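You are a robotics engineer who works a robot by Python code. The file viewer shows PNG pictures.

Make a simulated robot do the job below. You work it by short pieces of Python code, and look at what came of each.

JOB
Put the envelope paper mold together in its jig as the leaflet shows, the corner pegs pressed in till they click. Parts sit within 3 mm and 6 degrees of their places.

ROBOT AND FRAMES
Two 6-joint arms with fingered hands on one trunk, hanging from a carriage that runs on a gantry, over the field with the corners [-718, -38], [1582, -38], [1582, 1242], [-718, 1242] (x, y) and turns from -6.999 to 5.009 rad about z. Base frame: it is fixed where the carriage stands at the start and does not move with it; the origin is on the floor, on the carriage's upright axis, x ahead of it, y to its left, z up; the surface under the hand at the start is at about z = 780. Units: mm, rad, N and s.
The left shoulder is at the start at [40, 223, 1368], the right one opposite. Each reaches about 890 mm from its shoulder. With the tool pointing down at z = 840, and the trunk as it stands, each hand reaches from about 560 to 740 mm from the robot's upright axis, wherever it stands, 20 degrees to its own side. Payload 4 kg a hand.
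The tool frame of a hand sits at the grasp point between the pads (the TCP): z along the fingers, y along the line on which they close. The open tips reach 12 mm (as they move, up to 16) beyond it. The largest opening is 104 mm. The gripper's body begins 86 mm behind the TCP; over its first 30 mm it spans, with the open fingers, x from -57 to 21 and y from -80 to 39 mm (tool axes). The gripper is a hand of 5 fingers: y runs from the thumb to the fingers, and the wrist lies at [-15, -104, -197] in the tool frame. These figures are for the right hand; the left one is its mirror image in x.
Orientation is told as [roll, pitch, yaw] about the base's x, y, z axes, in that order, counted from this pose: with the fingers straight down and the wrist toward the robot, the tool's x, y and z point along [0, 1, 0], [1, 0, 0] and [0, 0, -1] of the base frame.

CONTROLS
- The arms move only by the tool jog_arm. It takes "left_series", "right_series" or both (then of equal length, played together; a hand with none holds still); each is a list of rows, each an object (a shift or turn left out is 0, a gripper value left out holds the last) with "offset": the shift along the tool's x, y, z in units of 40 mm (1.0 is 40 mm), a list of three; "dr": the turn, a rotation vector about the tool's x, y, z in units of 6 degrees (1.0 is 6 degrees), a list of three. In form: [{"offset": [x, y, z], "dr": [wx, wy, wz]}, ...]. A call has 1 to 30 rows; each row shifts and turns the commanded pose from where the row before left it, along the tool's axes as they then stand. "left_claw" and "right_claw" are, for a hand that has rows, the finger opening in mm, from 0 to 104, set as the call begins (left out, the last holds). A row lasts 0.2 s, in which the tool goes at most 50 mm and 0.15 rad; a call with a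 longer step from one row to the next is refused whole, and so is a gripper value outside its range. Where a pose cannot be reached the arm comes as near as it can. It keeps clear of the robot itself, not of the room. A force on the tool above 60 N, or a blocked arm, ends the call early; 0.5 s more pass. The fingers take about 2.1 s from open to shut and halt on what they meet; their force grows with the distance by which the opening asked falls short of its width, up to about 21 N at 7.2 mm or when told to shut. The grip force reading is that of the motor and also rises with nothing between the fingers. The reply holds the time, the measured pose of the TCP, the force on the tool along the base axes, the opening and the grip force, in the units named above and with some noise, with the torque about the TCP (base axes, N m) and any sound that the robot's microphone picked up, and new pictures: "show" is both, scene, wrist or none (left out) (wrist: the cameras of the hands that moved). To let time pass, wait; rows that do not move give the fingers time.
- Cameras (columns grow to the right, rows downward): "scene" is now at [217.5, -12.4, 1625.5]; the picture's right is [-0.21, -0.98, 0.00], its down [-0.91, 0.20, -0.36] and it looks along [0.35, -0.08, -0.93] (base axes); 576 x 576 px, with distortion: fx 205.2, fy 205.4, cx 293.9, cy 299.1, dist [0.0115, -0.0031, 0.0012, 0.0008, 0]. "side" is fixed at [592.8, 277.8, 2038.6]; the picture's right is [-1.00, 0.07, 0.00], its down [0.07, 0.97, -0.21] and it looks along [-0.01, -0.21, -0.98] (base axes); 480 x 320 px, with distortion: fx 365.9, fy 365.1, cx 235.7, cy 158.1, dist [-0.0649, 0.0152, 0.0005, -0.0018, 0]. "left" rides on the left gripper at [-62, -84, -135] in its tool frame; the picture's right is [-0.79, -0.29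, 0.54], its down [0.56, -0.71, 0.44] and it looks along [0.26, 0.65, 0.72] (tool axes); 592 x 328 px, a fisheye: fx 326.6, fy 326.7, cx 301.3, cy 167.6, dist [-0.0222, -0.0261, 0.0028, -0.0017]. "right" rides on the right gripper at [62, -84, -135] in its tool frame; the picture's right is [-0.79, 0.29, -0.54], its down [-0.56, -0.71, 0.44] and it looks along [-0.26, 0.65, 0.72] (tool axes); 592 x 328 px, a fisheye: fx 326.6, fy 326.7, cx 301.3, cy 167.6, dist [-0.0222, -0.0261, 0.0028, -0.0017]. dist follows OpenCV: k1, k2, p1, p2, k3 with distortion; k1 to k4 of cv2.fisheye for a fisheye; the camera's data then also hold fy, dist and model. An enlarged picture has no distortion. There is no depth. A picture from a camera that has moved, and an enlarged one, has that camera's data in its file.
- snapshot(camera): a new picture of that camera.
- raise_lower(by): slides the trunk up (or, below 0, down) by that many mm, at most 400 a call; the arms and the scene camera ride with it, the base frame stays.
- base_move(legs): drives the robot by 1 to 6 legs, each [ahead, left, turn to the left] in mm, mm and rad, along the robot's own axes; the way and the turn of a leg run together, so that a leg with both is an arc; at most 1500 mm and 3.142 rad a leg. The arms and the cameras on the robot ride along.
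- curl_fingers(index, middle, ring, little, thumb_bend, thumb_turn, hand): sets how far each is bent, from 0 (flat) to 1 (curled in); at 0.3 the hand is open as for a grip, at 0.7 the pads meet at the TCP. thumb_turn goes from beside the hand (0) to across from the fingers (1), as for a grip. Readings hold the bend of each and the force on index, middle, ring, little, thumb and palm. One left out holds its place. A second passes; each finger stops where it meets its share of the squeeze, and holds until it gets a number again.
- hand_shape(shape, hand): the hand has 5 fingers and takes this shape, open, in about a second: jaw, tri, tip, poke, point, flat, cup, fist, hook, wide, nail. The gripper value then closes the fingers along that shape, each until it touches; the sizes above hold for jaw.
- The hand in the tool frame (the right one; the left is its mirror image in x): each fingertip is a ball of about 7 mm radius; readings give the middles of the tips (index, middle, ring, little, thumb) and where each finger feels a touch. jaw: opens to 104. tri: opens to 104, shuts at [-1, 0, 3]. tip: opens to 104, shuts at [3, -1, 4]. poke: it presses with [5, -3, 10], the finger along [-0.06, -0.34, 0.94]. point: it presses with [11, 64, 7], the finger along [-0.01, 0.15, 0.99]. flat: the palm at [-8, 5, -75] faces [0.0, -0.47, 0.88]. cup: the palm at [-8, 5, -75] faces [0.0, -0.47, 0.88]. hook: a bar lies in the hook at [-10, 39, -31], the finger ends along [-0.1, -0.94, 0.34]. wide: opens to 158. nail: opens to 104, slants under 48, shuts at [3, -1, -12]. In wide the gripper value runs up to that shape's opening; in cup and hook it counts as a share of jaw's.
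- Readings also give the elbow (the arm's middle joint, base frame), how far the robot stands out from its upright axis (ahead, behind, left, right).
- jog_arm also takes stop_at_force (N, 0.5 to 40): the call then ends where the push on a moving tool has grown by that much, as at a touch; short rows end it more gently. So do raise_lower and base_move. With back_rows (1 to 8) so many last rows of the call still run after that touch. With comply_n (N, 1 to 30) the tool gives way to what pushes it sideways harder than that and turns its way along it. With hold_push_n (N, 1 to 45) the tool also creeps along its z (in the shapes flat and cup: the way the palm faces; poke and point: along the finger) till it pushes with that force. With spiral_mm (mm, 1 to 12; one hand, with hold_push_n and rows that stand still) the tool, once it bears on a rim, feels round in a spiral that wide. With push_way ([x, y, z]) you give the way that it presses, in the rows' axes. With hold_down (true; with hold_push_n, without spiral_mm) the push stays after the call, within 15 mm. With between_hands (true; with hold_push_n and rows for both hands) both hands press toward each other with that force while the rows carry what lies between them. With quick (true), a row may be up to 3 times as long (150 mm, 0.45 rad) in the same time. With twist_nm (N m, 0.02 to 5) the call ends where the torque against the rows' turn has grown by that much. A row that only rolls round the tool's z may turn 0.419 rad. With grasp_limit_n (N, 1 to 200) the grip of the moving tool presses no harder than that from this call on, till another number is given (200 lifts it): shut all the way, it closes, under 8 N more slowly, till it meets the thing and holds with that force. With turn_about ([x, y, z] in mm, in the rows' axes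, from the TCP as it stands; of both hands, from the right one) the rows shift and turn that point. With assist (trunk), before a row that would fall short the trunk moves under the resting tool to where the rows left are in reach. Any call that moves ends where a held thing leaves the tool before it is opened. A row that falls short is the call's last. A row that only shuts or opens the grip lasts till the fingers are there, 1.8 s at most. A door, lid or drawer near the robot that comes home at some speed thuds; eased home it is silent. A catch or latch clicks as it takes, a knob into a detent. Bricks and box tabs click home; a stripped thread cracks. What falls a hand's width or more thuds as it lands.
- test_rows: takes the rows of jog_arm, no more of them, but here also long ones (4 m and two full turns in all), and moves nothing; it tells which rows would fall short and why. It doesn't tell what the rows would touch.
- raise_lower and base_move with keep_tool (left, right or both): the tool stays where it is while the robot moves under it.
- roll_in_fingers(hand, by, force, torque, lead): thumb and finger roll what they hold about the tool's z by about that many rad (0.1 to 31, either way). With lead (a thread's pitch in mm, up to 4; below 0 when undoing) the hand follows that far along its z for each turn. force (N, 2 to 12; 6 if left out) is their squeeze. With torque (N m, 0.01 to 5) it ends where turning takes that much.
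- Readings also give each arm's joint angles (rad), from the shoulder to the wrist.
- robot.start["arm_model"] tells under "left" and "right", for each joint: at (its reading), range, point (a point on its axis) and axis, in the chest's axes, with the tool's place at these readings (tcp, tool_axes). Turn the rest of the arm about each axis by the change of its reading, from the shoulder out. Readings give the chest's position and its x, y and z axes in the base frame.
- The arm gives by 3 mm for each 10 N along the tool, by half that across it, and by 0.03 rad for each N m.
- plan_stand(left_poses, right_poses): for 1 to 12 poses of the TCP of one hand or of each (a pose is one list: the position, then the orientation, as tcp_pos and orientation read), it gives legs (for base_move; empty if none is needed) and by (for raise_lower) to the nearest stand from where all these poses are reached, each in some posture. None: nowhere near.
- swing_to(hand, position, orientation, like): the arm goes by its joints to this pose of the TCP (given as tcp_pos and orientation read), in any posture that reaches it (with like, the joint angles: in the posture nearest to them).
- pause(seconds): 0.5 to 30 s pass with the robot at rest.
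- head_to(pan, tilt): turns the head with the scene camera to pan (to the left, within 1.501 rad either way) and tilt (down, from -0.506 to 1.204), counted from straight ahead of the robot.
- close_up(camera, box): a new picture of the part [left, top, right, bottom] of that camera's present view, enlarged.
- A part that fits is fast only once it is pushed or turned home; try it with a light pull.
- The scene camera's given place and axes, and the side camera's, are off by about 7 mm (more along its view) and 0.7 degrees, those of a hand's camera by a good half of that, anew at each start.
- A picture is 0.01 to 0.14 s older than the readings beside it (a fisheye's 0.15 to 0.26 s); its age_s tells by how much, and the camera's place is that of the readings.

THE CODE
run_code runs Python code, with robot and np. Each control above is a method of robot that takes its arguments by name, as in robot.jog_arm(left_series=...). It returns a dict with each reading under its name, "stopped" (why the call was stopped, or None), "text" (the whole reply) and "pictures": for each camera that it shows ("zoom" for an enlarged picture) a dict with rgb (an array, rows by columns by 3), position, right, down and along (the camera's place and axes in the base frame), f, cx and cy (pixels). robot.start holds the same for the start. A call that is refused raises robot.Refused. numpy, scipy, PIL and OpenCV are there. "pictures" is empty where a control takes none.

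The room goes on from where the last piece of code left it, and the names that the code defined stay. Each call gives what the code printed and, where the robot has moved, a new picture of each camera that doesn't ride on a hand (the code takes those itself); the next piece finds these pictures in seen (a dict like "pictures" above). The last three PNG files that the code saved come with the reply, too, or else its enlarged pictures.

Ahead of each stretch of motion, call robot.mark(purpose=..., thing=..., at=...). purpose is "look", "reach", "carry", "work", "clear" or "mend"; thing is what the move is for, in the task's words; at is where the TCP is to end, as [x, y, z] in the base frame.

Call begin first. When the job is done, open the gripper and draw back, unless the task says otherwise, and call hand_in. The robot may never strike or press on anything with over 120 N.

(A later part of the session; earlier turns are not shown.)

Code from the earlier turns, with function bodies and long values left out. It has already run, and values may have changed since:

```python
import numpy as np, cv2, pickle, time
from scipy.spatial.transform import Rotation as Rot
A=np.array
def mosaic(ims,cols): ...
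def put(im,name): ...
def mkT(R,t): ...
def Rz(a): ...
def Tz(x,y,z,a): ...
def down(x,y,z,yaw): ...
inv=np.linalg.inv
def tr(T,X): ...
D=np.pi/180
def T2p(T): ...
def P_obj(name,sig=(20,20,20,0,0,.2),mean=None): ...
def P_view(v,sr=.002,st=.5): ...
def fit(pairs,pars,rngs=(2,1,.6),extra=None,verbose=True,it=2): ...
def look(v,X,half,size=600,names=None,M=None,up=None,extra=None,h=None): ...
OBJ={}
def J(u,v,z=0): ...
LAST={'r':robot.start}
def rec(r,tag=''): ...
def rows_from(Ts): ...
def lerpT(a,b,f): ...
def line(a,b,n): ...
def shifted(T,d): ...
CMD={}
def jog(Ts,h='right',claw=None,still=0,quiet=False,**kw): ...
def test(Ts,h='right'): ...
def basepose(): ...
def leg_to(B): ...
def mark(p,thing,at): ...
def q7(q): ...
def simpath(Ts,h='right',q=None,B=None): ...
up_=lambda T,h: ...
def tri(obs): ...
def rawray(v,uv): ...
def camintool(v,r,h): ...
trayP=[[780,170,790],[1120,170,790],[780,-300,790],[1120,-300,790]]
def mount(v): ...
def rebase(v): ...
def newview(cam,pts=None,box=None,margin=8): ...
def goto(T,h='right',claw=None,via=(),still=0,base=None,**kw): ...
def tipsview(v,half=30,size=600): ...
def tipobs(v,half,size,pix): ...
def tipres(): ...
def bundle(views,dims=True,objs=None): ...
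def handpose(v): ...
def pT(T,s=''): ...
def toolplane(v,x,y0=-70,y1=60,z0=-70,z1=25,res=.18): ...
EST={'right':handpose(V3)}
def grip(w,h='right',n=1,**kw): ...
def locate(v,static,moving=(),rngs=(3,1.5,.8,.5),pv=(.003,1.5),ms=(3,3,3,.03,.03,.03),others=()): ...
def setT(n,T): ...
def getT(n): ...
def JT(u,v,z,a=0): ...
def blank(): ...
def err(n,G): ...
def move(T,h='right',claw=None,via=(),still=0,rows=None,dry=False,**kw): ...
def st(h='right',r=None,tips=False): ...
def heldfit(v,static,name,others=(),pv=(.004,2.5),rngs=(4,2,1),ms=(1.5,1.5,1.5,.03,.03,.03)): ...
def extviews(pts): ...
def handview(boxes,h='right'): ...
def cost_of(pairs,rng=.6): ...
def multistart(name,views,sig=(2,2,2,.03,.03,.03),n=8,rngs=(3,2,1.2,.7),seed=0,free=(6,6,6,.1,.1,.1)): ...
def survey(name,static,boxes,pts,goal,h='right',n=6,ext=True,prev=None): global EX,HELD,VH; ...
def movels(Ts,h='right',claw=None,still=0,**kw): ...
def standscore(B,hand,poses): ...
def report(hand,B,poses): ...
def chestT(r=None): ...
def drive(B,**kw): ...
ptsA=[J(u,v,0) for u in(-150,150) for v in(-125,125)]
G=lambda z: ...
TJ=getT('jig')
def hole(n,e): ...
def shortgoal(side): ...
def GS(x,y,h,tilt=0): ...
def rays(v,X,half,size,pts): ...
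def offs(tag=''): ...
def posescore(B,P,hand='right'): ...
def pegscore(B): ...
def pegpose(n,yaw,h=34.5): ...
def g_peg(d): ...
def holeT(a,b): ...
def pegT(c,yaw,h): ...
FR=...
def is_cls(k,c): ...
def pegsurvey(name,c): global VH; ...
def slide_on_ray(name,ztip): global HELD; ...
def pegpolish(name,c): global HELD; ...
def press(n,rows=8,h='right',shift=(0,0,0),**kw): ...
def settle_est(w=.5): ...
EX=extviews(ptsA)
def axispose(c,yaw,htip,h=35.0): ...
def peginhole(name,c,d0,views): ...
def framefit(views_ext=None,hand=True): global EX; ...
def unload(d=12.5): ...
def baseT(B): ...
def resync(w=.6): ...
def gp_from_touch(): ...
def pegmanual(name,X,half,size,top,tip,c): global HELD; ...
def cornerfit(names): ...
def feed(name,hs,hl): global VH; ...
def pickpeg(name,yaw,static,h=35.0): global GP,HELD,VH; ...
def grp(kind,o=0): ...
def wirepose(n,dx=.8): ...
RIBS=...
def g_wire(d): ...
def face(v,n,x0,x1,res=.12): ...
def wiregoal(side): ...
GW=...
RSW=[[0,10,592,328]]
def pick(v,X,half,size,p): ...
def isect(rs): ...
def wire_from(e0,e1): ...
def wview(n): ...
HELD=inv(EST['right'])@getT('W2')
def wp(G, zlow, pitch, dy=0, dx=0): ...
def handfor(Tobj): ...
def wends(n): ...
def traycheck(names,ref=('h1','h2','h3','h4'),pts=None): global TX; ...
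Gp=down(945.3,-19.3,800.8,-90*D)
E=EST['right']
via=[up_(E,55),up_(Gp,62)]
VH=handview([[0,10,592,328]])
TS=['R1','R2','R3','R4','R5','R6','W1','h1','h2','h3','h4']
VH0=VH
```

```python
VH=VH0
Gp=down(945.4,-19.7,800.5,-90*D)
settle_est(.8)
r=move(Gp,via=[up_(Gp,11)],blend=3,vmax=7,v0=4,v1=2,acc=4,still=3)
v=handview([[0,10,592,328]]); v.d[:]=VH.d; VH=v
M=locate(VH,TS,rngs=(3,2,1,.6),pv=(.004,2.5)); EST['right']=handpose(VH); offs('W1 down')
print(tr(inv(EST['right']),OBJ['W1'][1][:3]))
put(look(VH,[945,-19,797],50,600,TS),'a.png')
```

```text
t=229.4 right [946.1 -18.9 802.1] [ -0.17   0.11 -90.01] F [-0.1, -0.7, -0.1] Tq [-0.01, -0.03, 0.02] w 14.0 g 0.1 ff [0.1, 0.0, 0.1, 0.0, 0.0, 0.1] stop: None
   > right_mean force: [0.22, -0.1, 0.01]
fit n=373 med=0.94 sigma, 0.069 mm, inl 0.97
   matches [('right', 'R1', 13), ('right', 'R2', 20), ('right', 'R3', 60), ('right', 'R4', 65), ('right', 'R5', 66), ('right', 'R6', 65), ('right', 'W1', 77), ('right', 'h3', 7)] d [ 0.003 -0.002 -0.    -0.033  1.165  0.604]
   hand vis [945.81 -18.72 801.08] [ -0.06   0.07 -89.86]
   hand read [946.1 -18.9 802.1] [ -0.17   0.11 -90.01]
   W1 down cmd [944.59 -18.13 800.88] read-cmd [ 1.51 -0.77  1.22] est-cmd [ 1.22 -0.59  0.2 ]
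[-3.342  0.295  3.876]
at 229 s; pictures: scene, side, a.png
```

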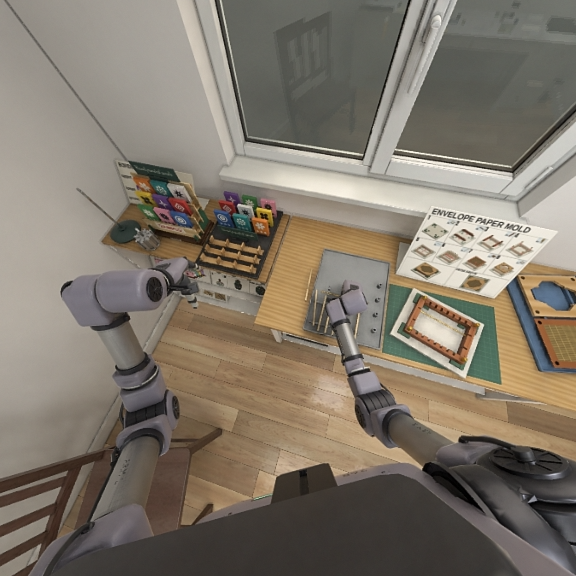

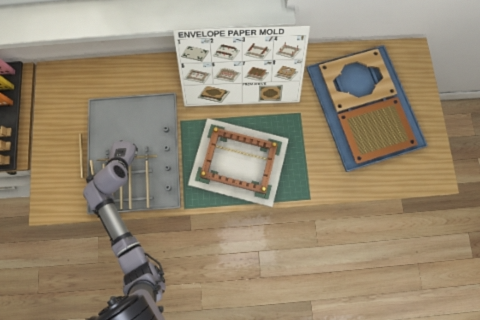

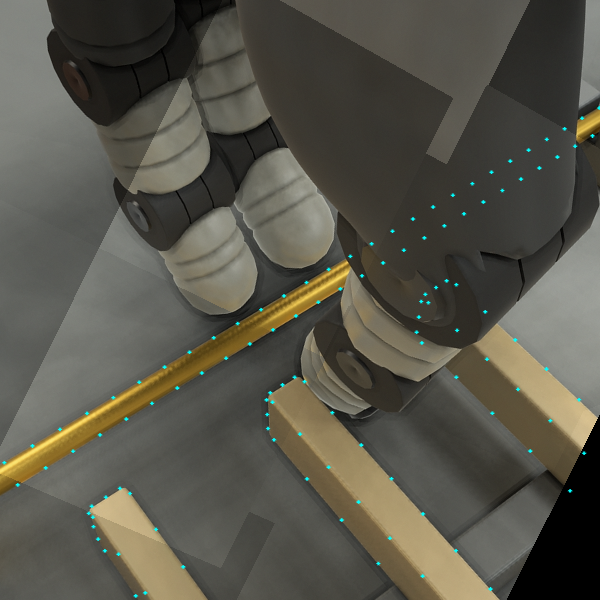

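```python
HW2=HELD.copy()
grip(0)
r=LAST['r']; assert r['right_finger forces'][4]>10 and min(r['right_finger forces'][:2])>3
GW=wiregoal(1)[0]
if abs(T2p(GW)[5]/D+19)>30: GW=GW@Tz(0,0,0,np.pi)
HELD=mkT(Rot.from_rotvec([0,-2.7*D,3.2*D]).as_matrix()@np.diag([1,-1,-1.]),[-3.3,-.6,3.6]); print(HW2.round(3),HELD.round(3))
Gt=handfor(wp(GW,36,0)); pT(Gt)
mark('carry','second wire',up_(Gt,-26))
E=EST['right']; via=[up_(E,62),up_(Gt,30)]
assert move(Gt,via=via,blend=[28,16],dry=True)
r=move(Gt,via=via,blend=[28,16],still=3,v0=6)
e=survey('W1',FR,RSW,ptsA,GW,n=14); offs('W1 hover'); wends('W1'); wview('W1')
```

```text
t=230.5 right [946.2 -19.1 802. ] [ -0.17   0.11 -90.01] F [-0.4, 0.4, 0.2] Tq [0.02, -0.01, 0.02] w 0.0 g 20.8 ff [6.2, 5.0, 0.1, 0.0, 11.5, 0.1] stop: None
   > right_mean force: [-0.18, -0.41, 0.38]
   > right_touch: [[5.6, 0.8, 2.6], [-9.9, 0.4, 1.5], -, -, [0.1, -2.8, 1.7]]
   tips [[6.0, 6.4, 3.3], [-10.4, 6.1, 4.2], [-26.9, -7.0, -56.4], [-42.1, -10.2, -63.2], [0.1, -8.4, 2.2]] chest [964.3, 565.9, 1369.1]
[[ 0.993  0.059  0.098 -1.776]
 [ 0.06  -0.998 -0.011 -0.742]
 [ 0.097  0.017 -0.995  3.178]
 [ 0.     0.     0.     1.   ]] [[ 0.997  0.056  0.047 -3.3  ]
 [ 0.056 -0.998  0.001 -0.6  ]
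 [ 0.047  0.001 -0.999  3.6  ]
 [ 0.     0.     0.     1.   ]]
 [563.89  47.7  834.79] [   2.7    -0.02 -105.72]
sim ok True min margin 0.20 min sv 0.081 max step 0.30 end [-0.8   0.99  1.67 -0.05 -0.55  1.65] sv end 0.17
15 rows: every row is in reach
t=234.5 right [563.5  50.3 838.1] [   2.75    0.06 -105.65] F [0.3, -0.2, -0.2] Tq [0.01, 0.03, -0.01] w 0.0 g 21.0 ff [0.1, 0.0, 0.0, 0.0, 0.1, 0.0] stop: None
   > right_mean force: [-0.34, 0.26, -0.64]
   starts [29, 28, 27, 27, 27, 26, 26, 25, 25, 24, 24, 24, 23, 21]
fit n=1640 med=0.42 sigma, 0.072 mm, inl 0.96
   matches [('right', 'jig', 61), ('right', 'plate', 49), ('right', 'L1', 87), ('right', 'L2', 79), ('right', 'S1', 97), ('right', 'S2', 34), ('right', 'W1', 21), ('scene', 'jig', 36), ('scene', 'plate', 30), ('scene', 'L1', 160), ('scene', 'L2', 118), ('scene', 'S1', 127), ('scene', 'S2', 31), ('scene', 'W1', 12), ('side', 'jig', 154), ('side', 'plate', 75), ('side', 'L1', 83), ('side', 'L2', 147), ('side', 'S1', 103), ('side', 'S2', 123), ('side', 'W1', 13)] d [-0.001  0.001 -0.002 -1.163 -0.365 -0.56 ]
    W1 [559.66  49.43 829.81] [ -0.67   0.79 -19.4 ] sd [0.155 0.228 0.371 0.03  0.005 0.003]
   hand vis [564.63  50.52 838.14] [   2.64    0.1  -105.63]
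   hand read [563.5  50.3 838.1] [   2.75    0.06 -105.65]
   error of W1 xyz [-1.41 -0.16 24.99] rx ry rz [-0.67  0.79 -0.47]
   held [-4.87  2.41  8.11] [-0.83 -3.45  3.75]
   W1 hover cmd [562.67  48.29 834.59] read-cmd [0.83 2.01 3.51] est-cmd [1.96 2.23 3.55]
   ends [array([-107.18,   30.56,   36.23]), array([103.99,  28.93,  33.31])]
at 235 s; pictures: scene, side, a.png
```

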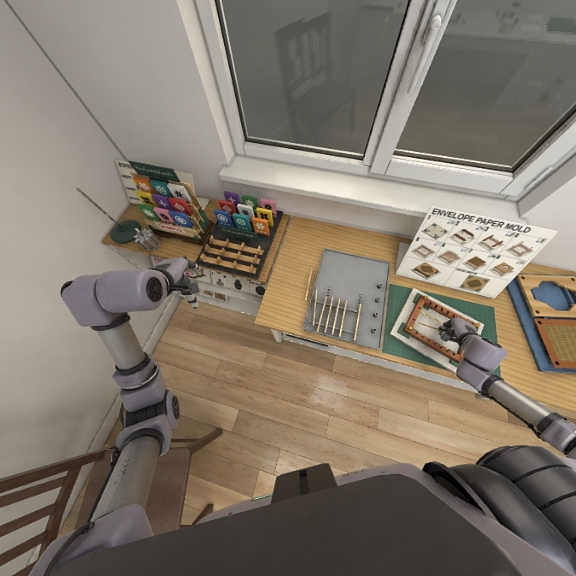

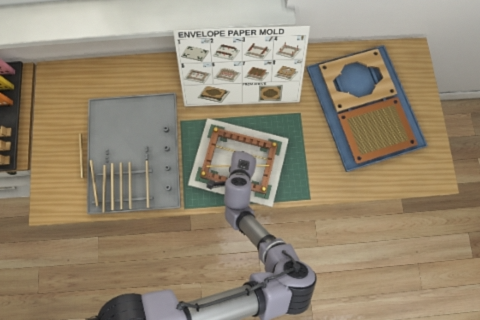

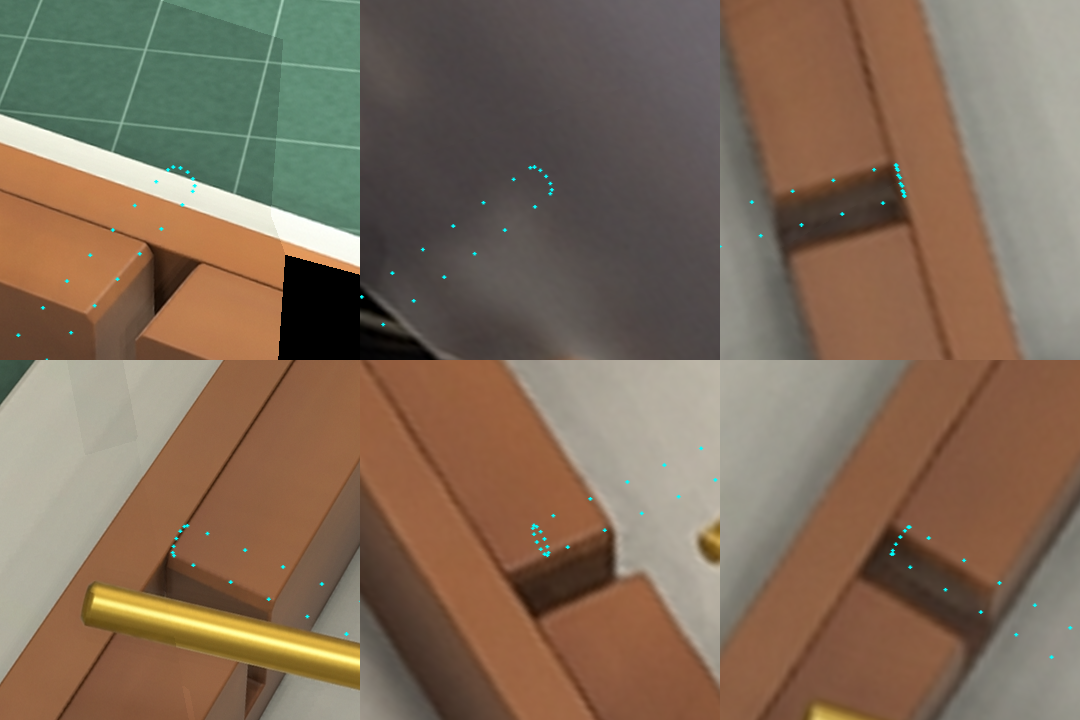

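```python
print(LAST['r']['text'][-1300:])
put(cv2.resize(VH.raw['rgb'],None,fx=1.8,fy=1.8),'b.png')
put(mosaic([look(w,J(0,30,40),140,700) for w,_ in EX],2),'a.png')
```

```text
-0.02]
left_grip_width: 103.4
left_gripper_force: 0.1
left_shape: jaw
left_bend: [0.3, 0.3, 0.3, 0.3, 0.3, 0.98]
left_finger forces: [0.0, 0.0, 0.1, 0.0, 0.0, 0.0]
left_fingertips: [[-11.4, 58.3, 3.5], [9.9, 59.2, 3.5], [30.4, 58.9, 0.0], [55.5, 55.1, -18.0], [0.0, -59.4, 1.5]]
left_joint angles: [0.463, 0.314, 0.0, 2.046, -2.822, 1.84, -2.995]
left_elbow: [1355.9, 525.8, 1086.6]
right_tcp_pos: [563.5, 50.3, 838.1]
right_orientation: [0.048, 0.001, -1.844]
right_force: [0.3, -0.2, -0.2]
right_mean force: [-0.34, 0.26, -0.64]
right_wrist_torque: [0.01, 0.03, -0.01]
right_grip_width: 0.0
right_gripper_force: 21.0
right_shape: tri
right_bend: [0.7, 0.72, 1.0, 1.0, 0.73, 1.0]
right_finger forces: [0.1, 0.0, 0.0, 0.0, 0.1, 0.0]
right_fingertips: [[6.1, 4.2, 4.1], [-9.9, 0.5, 2.4], [-27.7, -4.3, -66.1], [-43.1, -7.4, -71.3], [-0.1, -0.9, 2.0]]
right_joint angles: [-0.822, 1.012, 0.0, 1.691, -0.058, -0.571, 1.686]
right_elbow: [473.1, 394.6, 1222.7]
right joints allow a turn about the tool's z of: [2.443, -0.349]
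trunk travel left (down, up): [-621.0, 179.0]
robot x, y, heading: [964.5, 564.8, -1.085]
stands out: [596.0, 151.0, 392.0, 657.0]
chest position: [964.3, 566.0, 1369.1]
chest axes: [[0.4616, -0.8871, 0.0], [0.8871, 0.4616, 0.0], [0.0, 0.0, 1.0]]
head pan, tilt: [-0.211, 1.201]
at 235 s; pictures: b.png, a.png
```

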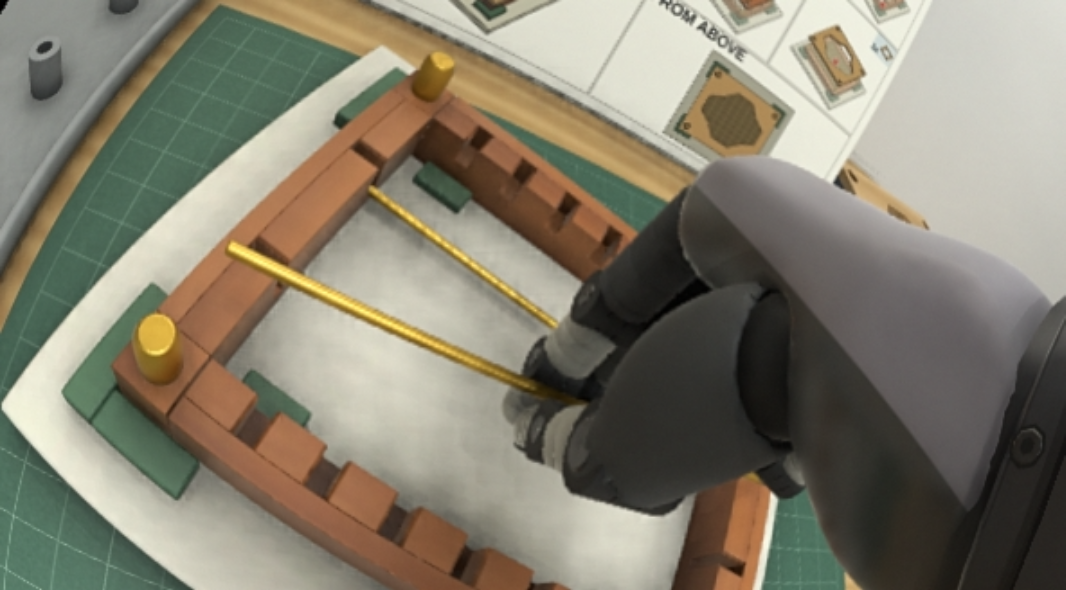

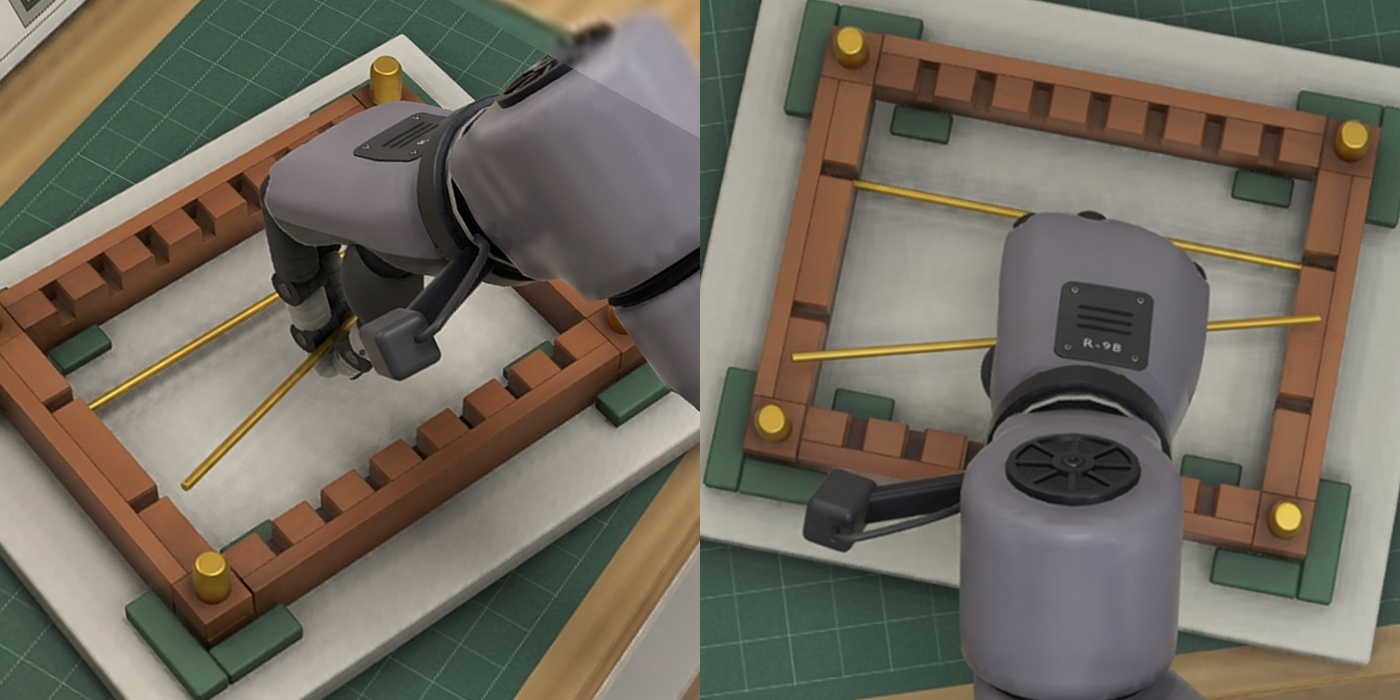

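```python
X0=J(0,30,40)
e1,r1=isect([pick(EX[0][0],X0,140,700,(185,488)),pick(EX[1][0],X0,140,700,(93,358))])
print(tr(inv(TJ),e1),r1)
c,d=pick(EX[1][0],X0,140,700,(620,319))
ts=np.linspace(1100,1350,2500); P=c+ts[:,None]*d; dd=np.linalg.norm(P-e1,axis=1)
E=EST['right']
for z in(40,45,50,55,60,65):
    p=P[np.argmin(abs(P[:,2]-TJ[2,3]-z))]; print(z,tr(inv(TJ),p).round(1),np.linalg.norm(p-e1).round(1),tr(inv(E),(p+e1)/2).round(1))
best=[]
for z in np.arange(36,70,2.):
    p=P[np.argmin(abs(P[:,2]-TJ[2,3]-z))]; setT('W1',wire_from(p,e1))
    try:
        fit([(v,'W1') for v in(VH,EX[0][0],EX[1][0])],P_obj('W1',(3,3,3,1e-4,.05,.05)),rngs=(2,1.2,.7),verbose=False); best.append((cost_of([(v,'W1') for v in(VH,EX[0][0],EX[1][0])]),OBJ['W1'][1].copy()))
    except Exception as ex: pass
best.sort(key=lambda t:-t[0]); print([round(b[0]) for b in best]); OBJ['W1'][1][:]=best[0][1]
M=locate(VH,FR,['W1'],rngs=(.8,.6,.4),others=EX,ms=(3,3,3,1e-4,.03,.03)); err('W1',GW); wends('W1'); wview('W1')
EST['right']=handpose(VH); HELD=inv(EST['right'])@getT('W1'); print(HELD.round(3))
```

```text
[97.768 56.251 62.2  ] [0.21, 0.21]
40 [-103.9   -2.9   40. ] 211.3 [-5.7  5.3 -8.3]
45 [-103.6   -1.8   45. ] 210.3 [ -5.5   4.8 -10.8]
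50 [-103.4   -0.7   50. ] 209.4 [ -5.2   4.3 -13.3]
55 [-103.1    0.4   55. ] 208.6 [ -4.9   3.7 -15.7]
60 [-102.9    1.4   60. ] 208.0 [ -4.7   3.2 -18.2]
65 [-102.6    2.5   65. ] 207.5 [ -4.4   2.7 -20.7]
[126, 126, 126, 126, 126, 126, 126, 126, 126, 125, 125, 125, 107, 104, 89, 80, 79]
fit n=1780 med=0.47 sigma, 0.079 mm, inl 0.95
   matches [('right', 'jig', 61), ('right', 'plate', 49), ('right', 'L1', 87), ('right', 'L2', 79), ('right', 'S1', 98), ('right', 'S2', 35), ('right', 'W1', 56), ('scene', 'jig', 36), ('scene', 'plate', 30), ('scene', 'L1', 160), ('scene', 'L2', 118), ('scene', 'S1', 128), ('scene', 'S2', 31), ('scene', 'W1', 56), ('side', 'jig', 154), ('side', 'plate', 75), ('side', 'L1', 82), ('side', 'L2', 147), ('side', 'S1', 106), ('side', 'S2', 123), ('side', 'W1', 69)] d [-0.001  0.001 -0.002 -1.115 -0.393 -0.56 ]
    W1 [557.61  46.83 847.19] [-0.  -5.9 -2.5] sd [0.063 0.102 0.187 0.    0.002 0.001]
   hand vis [564.62  50.52 838.15] [   2.64    0.11 -105.63]
   hand read [563.5  50.3 838.1] [   2.75    0.06 -105.65]
   error of W1 xyz [-2.5  -3.28 42.38] rx ry rz [-0.   -5.9  16.42]
   ends [array([-103.42,   -3.14,   41.3 ]), array([98.05, 56.39, 63.02])]
[[ 0.972 -0.227 -0.054 -5.328]
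 [-0.226 -0.974  0.021  5.42 ]
 [-0.058 -0.009 -0.998 -9.306]
 [ 0.     0.     0.     1.   ]]
at 235 s; pictures: a.png
```

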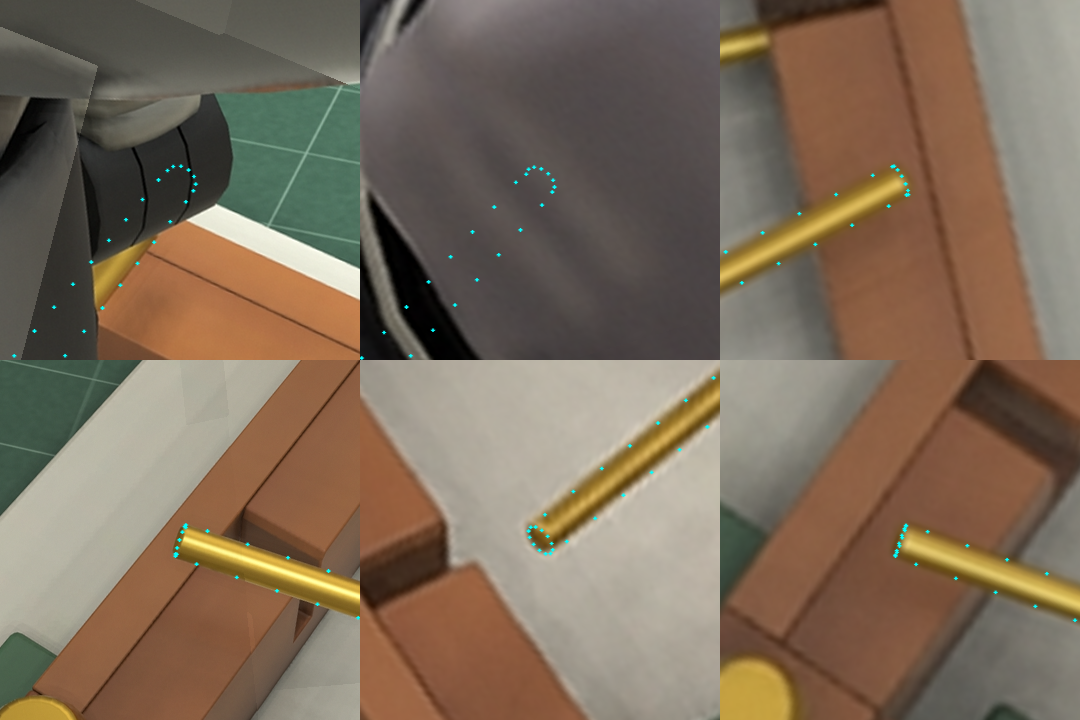

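```python
Gt=handfor(wp(GW,31.5,0)); pT(EST['right']); pT(Gt)
Gm=lerpT(EST['right'],Gt,.85); Gm[2,3]=Gt[2,3]+7
settle_est(.85)
assert move(Gt,via=[Gm],blend=4,vmax=8,wmax=.04,v0=3,v1=2,acc=3,dry=True)
mark('mend','second wire',up_(Gt,-10))
r=move(Gt,via=[Gm],blend=4,vmax=8,wmax=.04,v0=3,v1=2,acc=3,still=3)
e=survey('W1',FR,RSW,ptsA,GW,n=14); offs('W1 hover2'); wends('W1'); wview('W1')
```

```text
[564.62  50.52 838.15] [   2.64    0.11 -105.63]
 [567.96  51.19 816.93] [  -3.39    0.   -121.99]
sim ok True min margin 0.35 min sv 0.172 max step 0.05 end [-0.56  0.75  1.66 -0.04 -0.95  1.51] sv end 0.34
11 rows: every row is in reach
t=237.4 right [566.5  50.2 816.3] [  -3.15   -0.46 -122.1 ] F [-0.7, 0.0, 0.3] Tq [0.01, -0.02, 0.01] w 0.0 g 20.7 ff [0.2, 0.0, 0.0, 0.1, 0.0, 0.1] stop: None
   > right_mean force: [0.17, -0.09, -0.47]
   starts [113, 112, 109, 108, 107, 106, 106, 105, 73, 64, 62, 61, 46, 45]
fit n=1775 med=0.45 sigma, 0.076 mm, inl 0.95
   matches [('right', 'jig', 78), ('right', 'plate', 37), ('right', 'L1', 109), ('right', 'L2', 106), ('right', 'S1', 122), ('right', 'S2', 36), ('right', 'W1', 53), ('scene', 'jig', 40), ('scene', 'plate', 42), ('scene', 'L1', 98), ('scene', 'L2', 145), ('scene', 'S1', 123), ('scene', 'S2', 50), ('scene', 'W1', 31), ('side', 'jig', 145), ('side', 'plate', 75), ('side', 'L1', 66), ('side', 'L2', 148), ('side', 'S1', 85), ('side', 'S2', 120), ('side', 'W1', 66)] d [ 0.001 -0.002  0.001 -0.601  0.498 -1.589]
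    W1 [562.01  49.82 827.89] [  2.35  -0.38 -19.01] sd [0.063 0.108 0.202 0.03  0.003 0.001]
   hand vis [568.14  51.04 816.67] [  -3.05   -0.43 -122.06]
   hand read [566.5  50.2 816.3] [  -3.15   -0.46 -122.1 ]
   error of W1 xyz [ 0.69  0.97 23.07] rx ry rz [ 2.35 -0.38 -0.09]
   held [ -5.14   4.37 -10.93] [  2.46   3.2  -13.11]
   W1 hover2 cmd [566.3  49.3 813.9] read-cmd [0.2 0.9 2.4] est-cmd [1.84 1.74 2.77]
   ends [array([-105.09,   31.  ,   32.15]), array([106.1 ,  30.76,  33.56])]
at 237 s; pictures: scene, side, a.png
```

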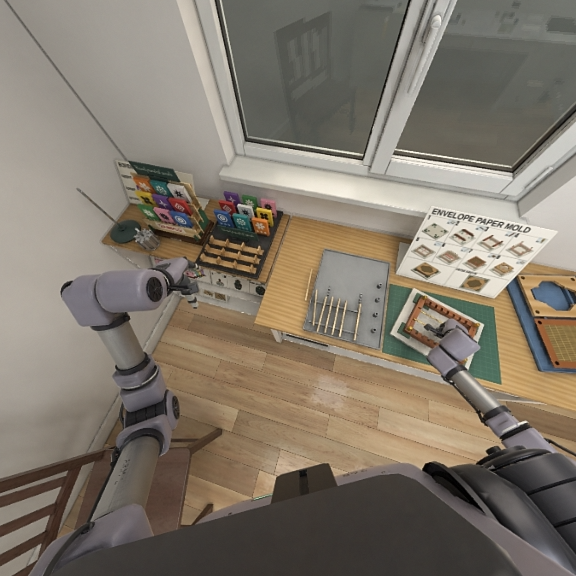

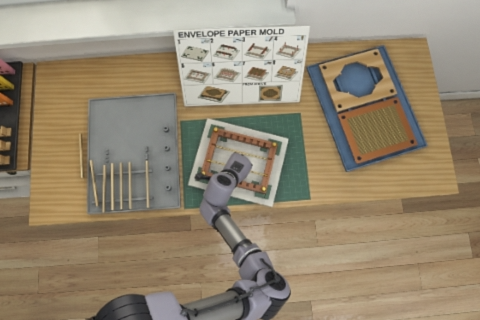

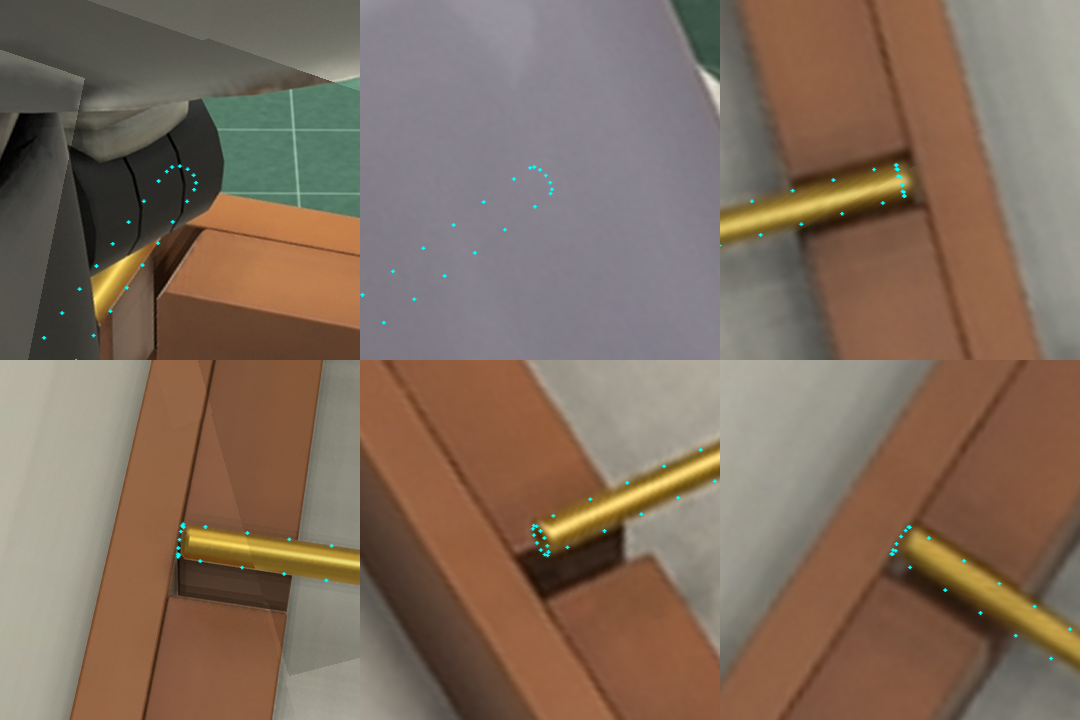

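```python
ends=[tr(getT('W1'),[s*105.6,0,0]) for s in(-1,1)]
e1,r1=isect([pick(VH,ends[1],20,360,(186,182)),pick(EX[0][0],ends[1],20,360,(182,179)),pick(EX[1][0],ends[1],20,360,(189,179))]); print(tr(inv(TJ),e1),r1)
d=TJ[:3,:3]@A([-.1,-.8,-10.0])
T=shifted(EST['right'],d)
r=move(T,vmax=3.5,v0=2.5,v1=1.5,acc=2,still=3)
e=survey('W1',FR,RSW,ptsA,GW,n=14); offs('W1 in'); wends('W1'); wview('W1')
```

```text
[105.483  29.939  32.115] [0.12, 0.09, 0.09]
t=239.1 right [567.5  49.  808.5] [  -2.98   -0.46 -121.98] F [-0.2, 0.1, 1.8] Tq [-0.06, -0.07, 0.05] w 0.0 g 20.8 ff [0.1, 0.0, 0.0, 0.1, 0.0, 0.0] stop: None
   > right_mean force: [0.11, -0.57, 1.86]
   starts [111, 106, 104, 84, 64, 64, 57, 57, 54, 53, 49, 48, 40, 20]
fit n=1744 med=0.44 sigma, 0.076 mm, inl 0.95
   matches [('right', 'jig', 75), ('right', 'plate', 37), ('right', 'L1', 110), ('right', 'L2', 105), ('right', 'S1', 91), ('right', 'S2', 28), ('right', 'W1', 60), ('scene', 'jig', 44), ('scene', 'plate', 46), ('scene', 'L1', 90), ('scene', 'L2', 146), ('scene', 'S1', 124), ('scene', 'S2', 61), ('scene', 'W1', 27), ('side', 'jig', 147), ('side', 'plate', 75), ('side', 'L1', 67), ('side', 'L2', 146), ('side', 'S1', 81), ('side', 'S2', 121), ('side', 'W1', 63)] d [ 0.     0.001  0.001 -1.238  0.376  0.099]
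    W1 [561.55  48.01 818.58] [  3.03  -1.65 -19.45] sd [0.059 0.104 0.188 0.03  0.003 0.002]
   hand vis [568.27  49.08 807.64] [  -2.99   -0.51 -122.02]
   hand read [567.5  49.  808.5] [  -2.98   -0.46 -121.98]
   error of W1 xyz [ 0.84 -0.89 13.76] rx ry rz [ 3.03 -1.65 -0.53]
   held [ -5.69   4.57 -10.62] [  3.37   4.34 -12.66]
   W1 in cmd [565.94  48.57 803.9 ] read-cmd [1.56 0.43 4.6 ] est-cmd [2.33 0.51 3.74]
   ends [array([-104.89,   30.  ,   20.51]), array([106.21,  28.04,  26.58])]
at 239 s; pictures: scene, side, a.png
```

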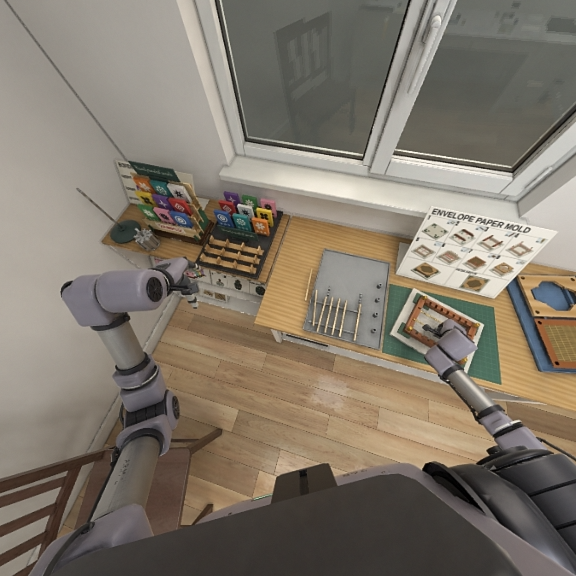

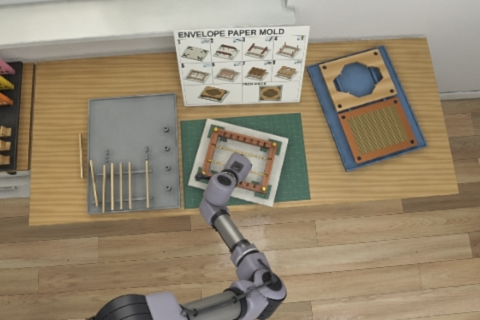

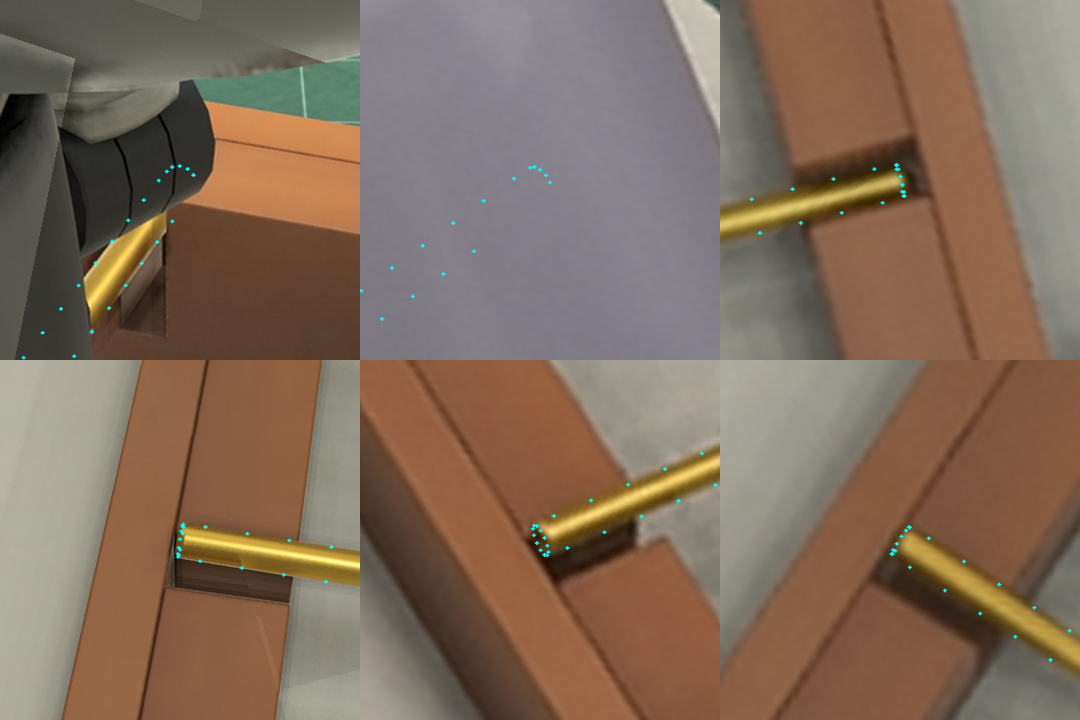

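```python
c=getT('W1')[:3,3]
X=mkT(np.eye(3),c+TJ[:3,:3]@A([-.5,1.3,0]))@mkT(Rz(.55*D),[0,0,0])@mkT(np.eye(3),-c)
r=move(X@EST['right'],rows=3,still=3)
e=survey('W1',FR,RSW,ptsA,GW,n=14); offs('W1 in2'); wends('W1'); wview('W1')
```

```text
t=240.4 right [568.1  52.1 807.9] [  -3.27   -0.17 -121.58] F [0.1, 0.4, -0.3] Tq [0.0, 0.02, 0.01] w 0.0 g 20.5 ff [0.2, 0.0, 0.0, 0.1, 0.0, 0.0] stop: None
   > right_mean force: [0.11, -0.03, -0.06]
   starts [119, 116, 110, 109, 109, 109, 104, 100, 98, 69, 58, 55, 54, 44]
fit n=1790 med=0.46 sigma, 0.076 mm, inl 0.96
   matches [('right', 'jig', 76), ('right', 'plate', 37), ('right', 'L1', 116), ('right', 'L2', 106), ('right', 'S1', 111), ('right', 'S2', 30), ('right', 'W1', 60), ('scene', 'jig', 47), ('scene', 'plate', 46), ('scene', 'L1', 92), ('scene', 'L2', 148), ('scene', 'S1', 128), ('scene', 'S2', 59), ('scene', 'W1', 30), ('side', 'jig', 147), ('side', 'plate', 75), ('side', 'L1', 68), ('side', 'L2', 146), ('side', 'S1', 82), ('side', 'S2', 121), ('side', 'W1', 65)] d [-0.001  0.002  0.002 -0.655 -0.346 -0.114]
    W1 [562.11  50.41 818.63] [  3.46  -2.29 -18.24] sd [0.05  0.102 0.189 0.03  0.002 0.001]
   hand vis [568.56  51.86 807.84] [  -3.27   -0.24 -121.73]
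   hand read [568.1  52.1 807.9] [  -3.27   -0.17 -121.58]
   error of W1 xyz [ 0.59  1.56 13.81] rx ry rz [ 3.46 -2.29  0.69]
   held [ -5.33   4.67 -10.49] [  3.57   5.15 -13.59]
   W1 in2 cmd [565.88  50.03 803.9 ] read-cmd [2.22 2.07 4.  ] est-cmd [2.67 1.83 3.94]
   ends [array([-105.1 ,   30.27,   19.37]), array([105.91,  32.67,  27.82])]
at 240 s; pictures: scene, side, a.png
```

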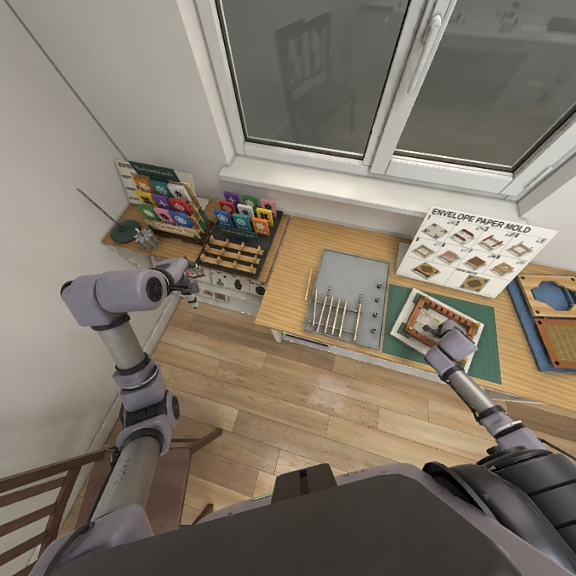

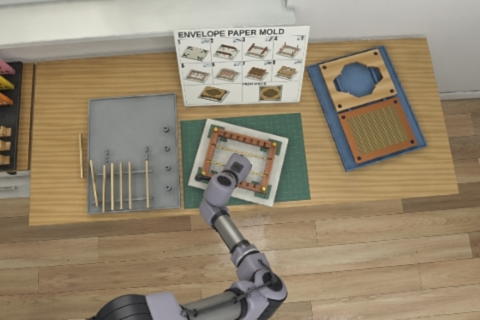

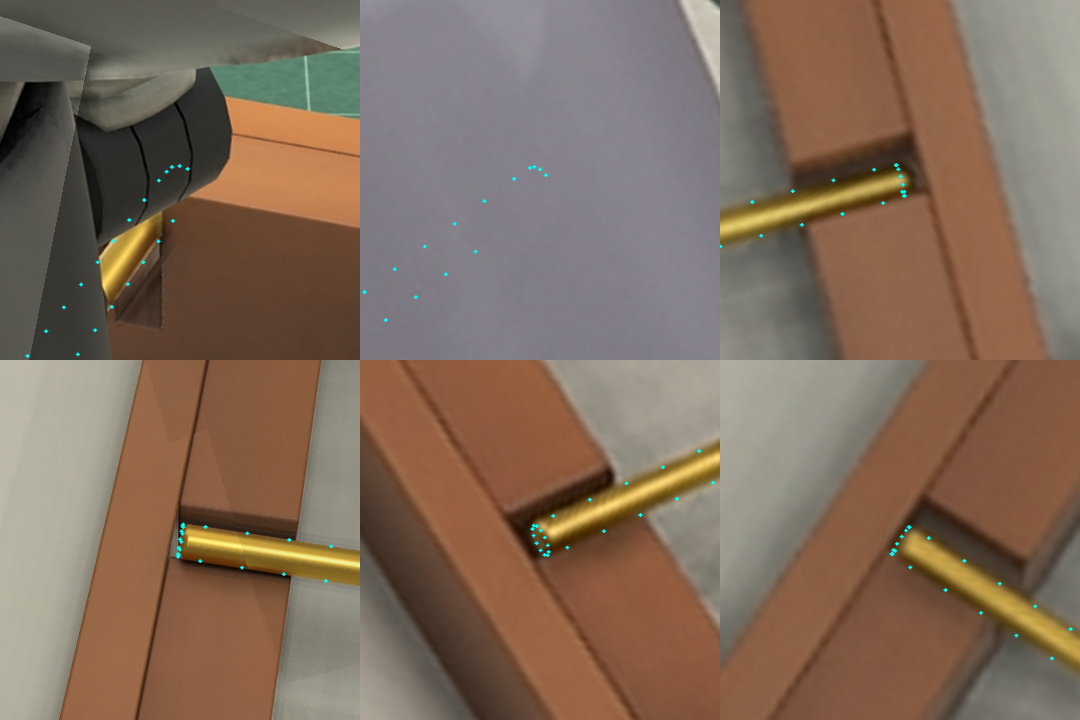

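```python
c=getT('W1')[:3,3]
def about(c,d,w): return mkT(np.eye(3),c+TJ[:3,:3]@A(d,float))@mkT(Rot.from_rotvec(TJ[:3,:3]@A(w,float)*D).as_matrix(),[0,0,0])@mkT(np.eye(3),-c)
E=EST['right']
Ts=[about(c,[0,-.6,0],[0,0,-.23])@E,about(c,[-.1,-1.1,0],[0,0.2,-.45])@E,about(c,[-.1,-1.1,-.4],[0,.9,-.45])@E,about(c,[-.1,-1.1,-.8],[0,1.5,-.45])@E,about(c,[-.1,-1.1,-1.1],[0,1.9,-.45])@E]
r=movels(Ts,still=3)
e=survey('W1',FR,RSW,ptsA,GW,n=14); offs('W1 in3'); wends('W1'); wview('W1')
```

```text
t=242.1 right [566.4  50.5 808. ] [  -4.98   -0.57 -122.15] F [0.1, -1.0, 3.2] Tq [-0.06, 0.01, 0.0] w 0.0 g 21.2 ff [0.3, 0.0, 0.1, 0.0, 0.0, 0.1] stop: None
   > right_mean force: [-0.59, -1.12, 2.85]
   starts [114, 107, 106, 106, 100, 99, 98, 70, 60, 54, 48, 45, 44, 25]
fit n=1775 med=0.44 sigma, 0.078 mm, inl 0.95
   matches [('right', 'jig', 79), ('right', 'plate', 35), ('right', 'L1', 108), ('right', 'L2', 106), ('right', 'S1', 91), ('right', 'S2', 34), ('right', 'W1', 62), ('scene', 'jig', 47), ('scene', 'plate', 48), ('scene', 'L1', 92), ('scene', 'L2', 147), ('scene', 'S1', 129), ('scene', 'S2', 69), ('scene', 'W1', 27), ('side', 'jig', 145), ('side', 'plate', 75), ('side', 'L1', 66), ('side', 'L2', 146), ('side', 'S1', 82), ('side', 'S2', 121), ('side', 'W1', 66)] d [ 0.001 -0.     0.    -0.69   0.002 -0.411]
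    W1 [560.73  49.18 818.87] [  4.27  -0.66 -19.36] sd [0.053 0.103 0.19  0.03  0.003 0.001]
   hand vis [567.22  50.33 807.89] [  -4.94   -0.63 -122.12]
   hand read [566.4  50.5 808. ] [  -4.98   -0.57 -122.15]
   error of W1 xyz [-0.31 -0.05 14.06] rx ry rz [ 4.27 -0.66 -0.43]
   held [ -5.81   4.55 -10.47] [  4.4    5.18 -12.97]
   W1 in3 cmd [565.1   49.09 802.62] read-cmd [1.3  1.41 5.38] est-cmd [2.12 1.24 5.27]
   ends [array([-106.09,   30.64,   22.62]), array([105.09,  29.08,  25.06])]
at 242 s; pictures: scene, side, a.png
```

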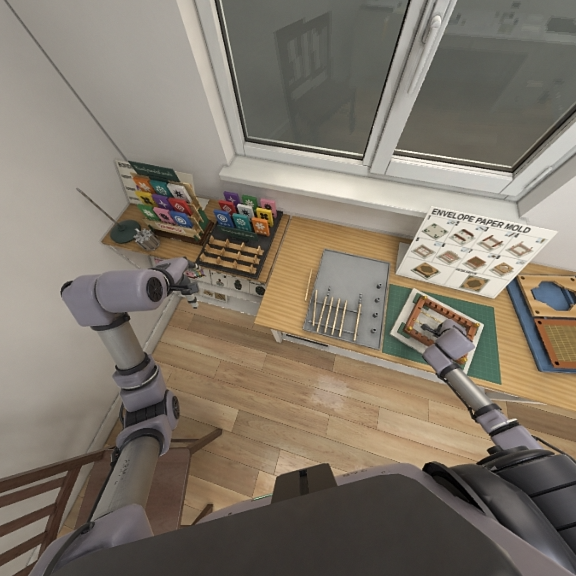

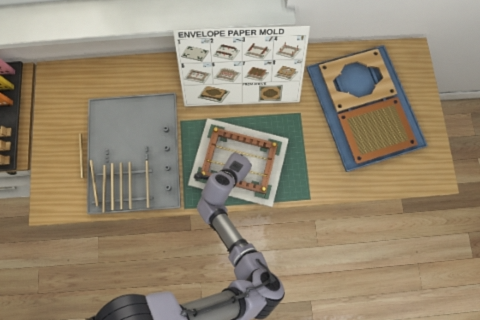

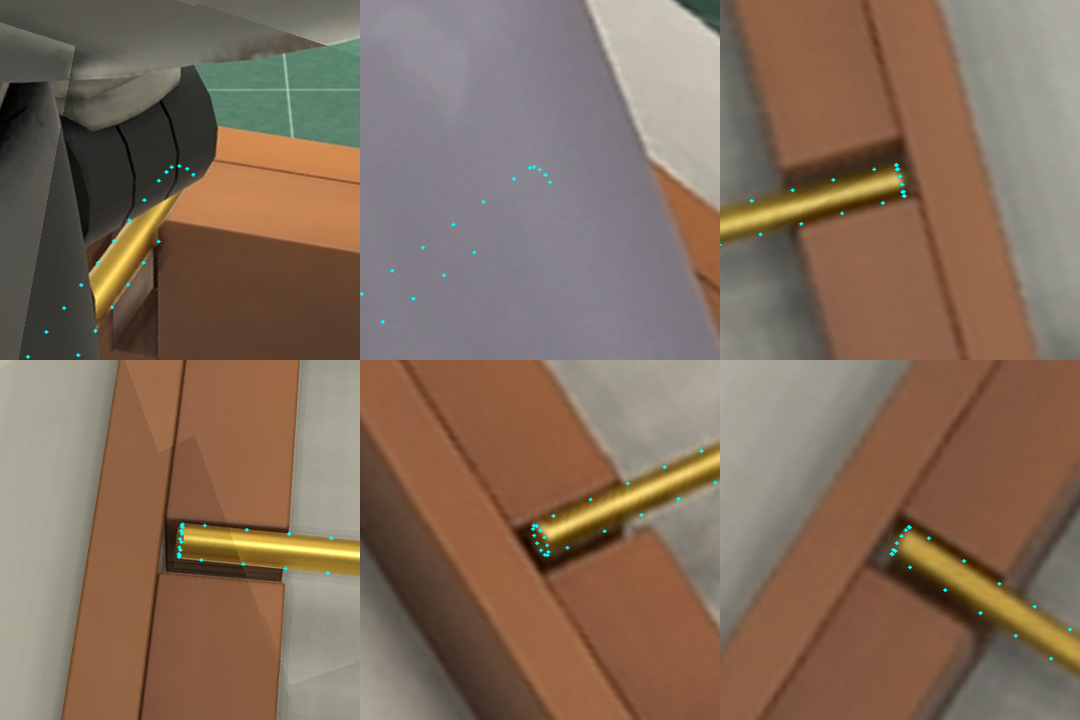

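```python
E=EST['right']; yv=E[:3,1].copy(); yv[2]=0
Ts=[up_(E,.6),up_(E,1.2),shifted(up_(E,2),yv*1),shifted(up_(E,2.5),yv*2.2),shifted(up_(E,3),yv*3.2)]
mark('clear','second wire',Ts[-1])
r=movels(Ts,claw=14,still=3); st(tips=True)
VH=handview(RSW); EX=extviews(ptsA)
fit([(VH,k) for k in FR],P_view(VH,.004,2.5),rngs=(4,2,1),verbose=False)
for w,pw in EX: fit([(w,k) for k in FR],P_view(w,*pw),rngs=(4,2,1),verbose=False)
setT('W1',GW); multistart('W1',[VH]+[w for w,_ in EX],n=8,sig=(.5,.5,1,0,.01,.005),free=(1,2,4,1e-4,.05,.03)); err('W1',GW); wends('W1'); wview('W1')
EST['right']=handpose(VH); offs('W1 open')
put(cv2.resize(VH.raw['rgb'],None,fx=1.6,fy=1.6),'b.png')
```

```text
t=244.5 right [565.7  47.9 809.7] [  -4.98   -0.46 -122.15] F [0.1, 1.0, 0.6] Tq [0.01, 0.0, -0.01] w 15.8 g 0.1 ff [0.0, 0.1, 0.0, 0.1, 0.0, 0.0] stop: None
   > right_mean force: [-0.04, 0.5, 0.09]
t=244.5 right [565.7  47.9 809.7] [  -4.98   -0.46 -122.15] F [0.1, 1.0, 0.6] Tq [0.01, 0.0, -0.01] w 15.8 g 0.1 ff [0.0, 0.1, 0.0, 0.1, 0.0, 0.0] stop: None
   > right_mean force: [-0.04, 0.5, 0.09]
   tips [[6.2, 13.7, 3.4], [-9.8, 14.5, 4.4], [-25.7, -7.3, -55.6], [-42.9, -8.8, -62.3], [-0.6, -15.8, 3.6]] chest [964.3, 566.0, 1369.1]
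   starts [89, 87, 85, 85, 85, 83, 83, 81]
   error of W1 xyz [-0.77  0.67 -0.13] rx ry rz [-0.    0.21 -0.03]
   ends [array([-106.55,   30.57,   10.04]), array([104.64,  30.59,   9.27])]
   W1 open cmd [563.4   46.38 805.62] read-cmd [2.3  1.52 4.08] est-cmd [2.03 2.29 3.91]
at 245 s; pictures: scene, side, a.png, b.png
```

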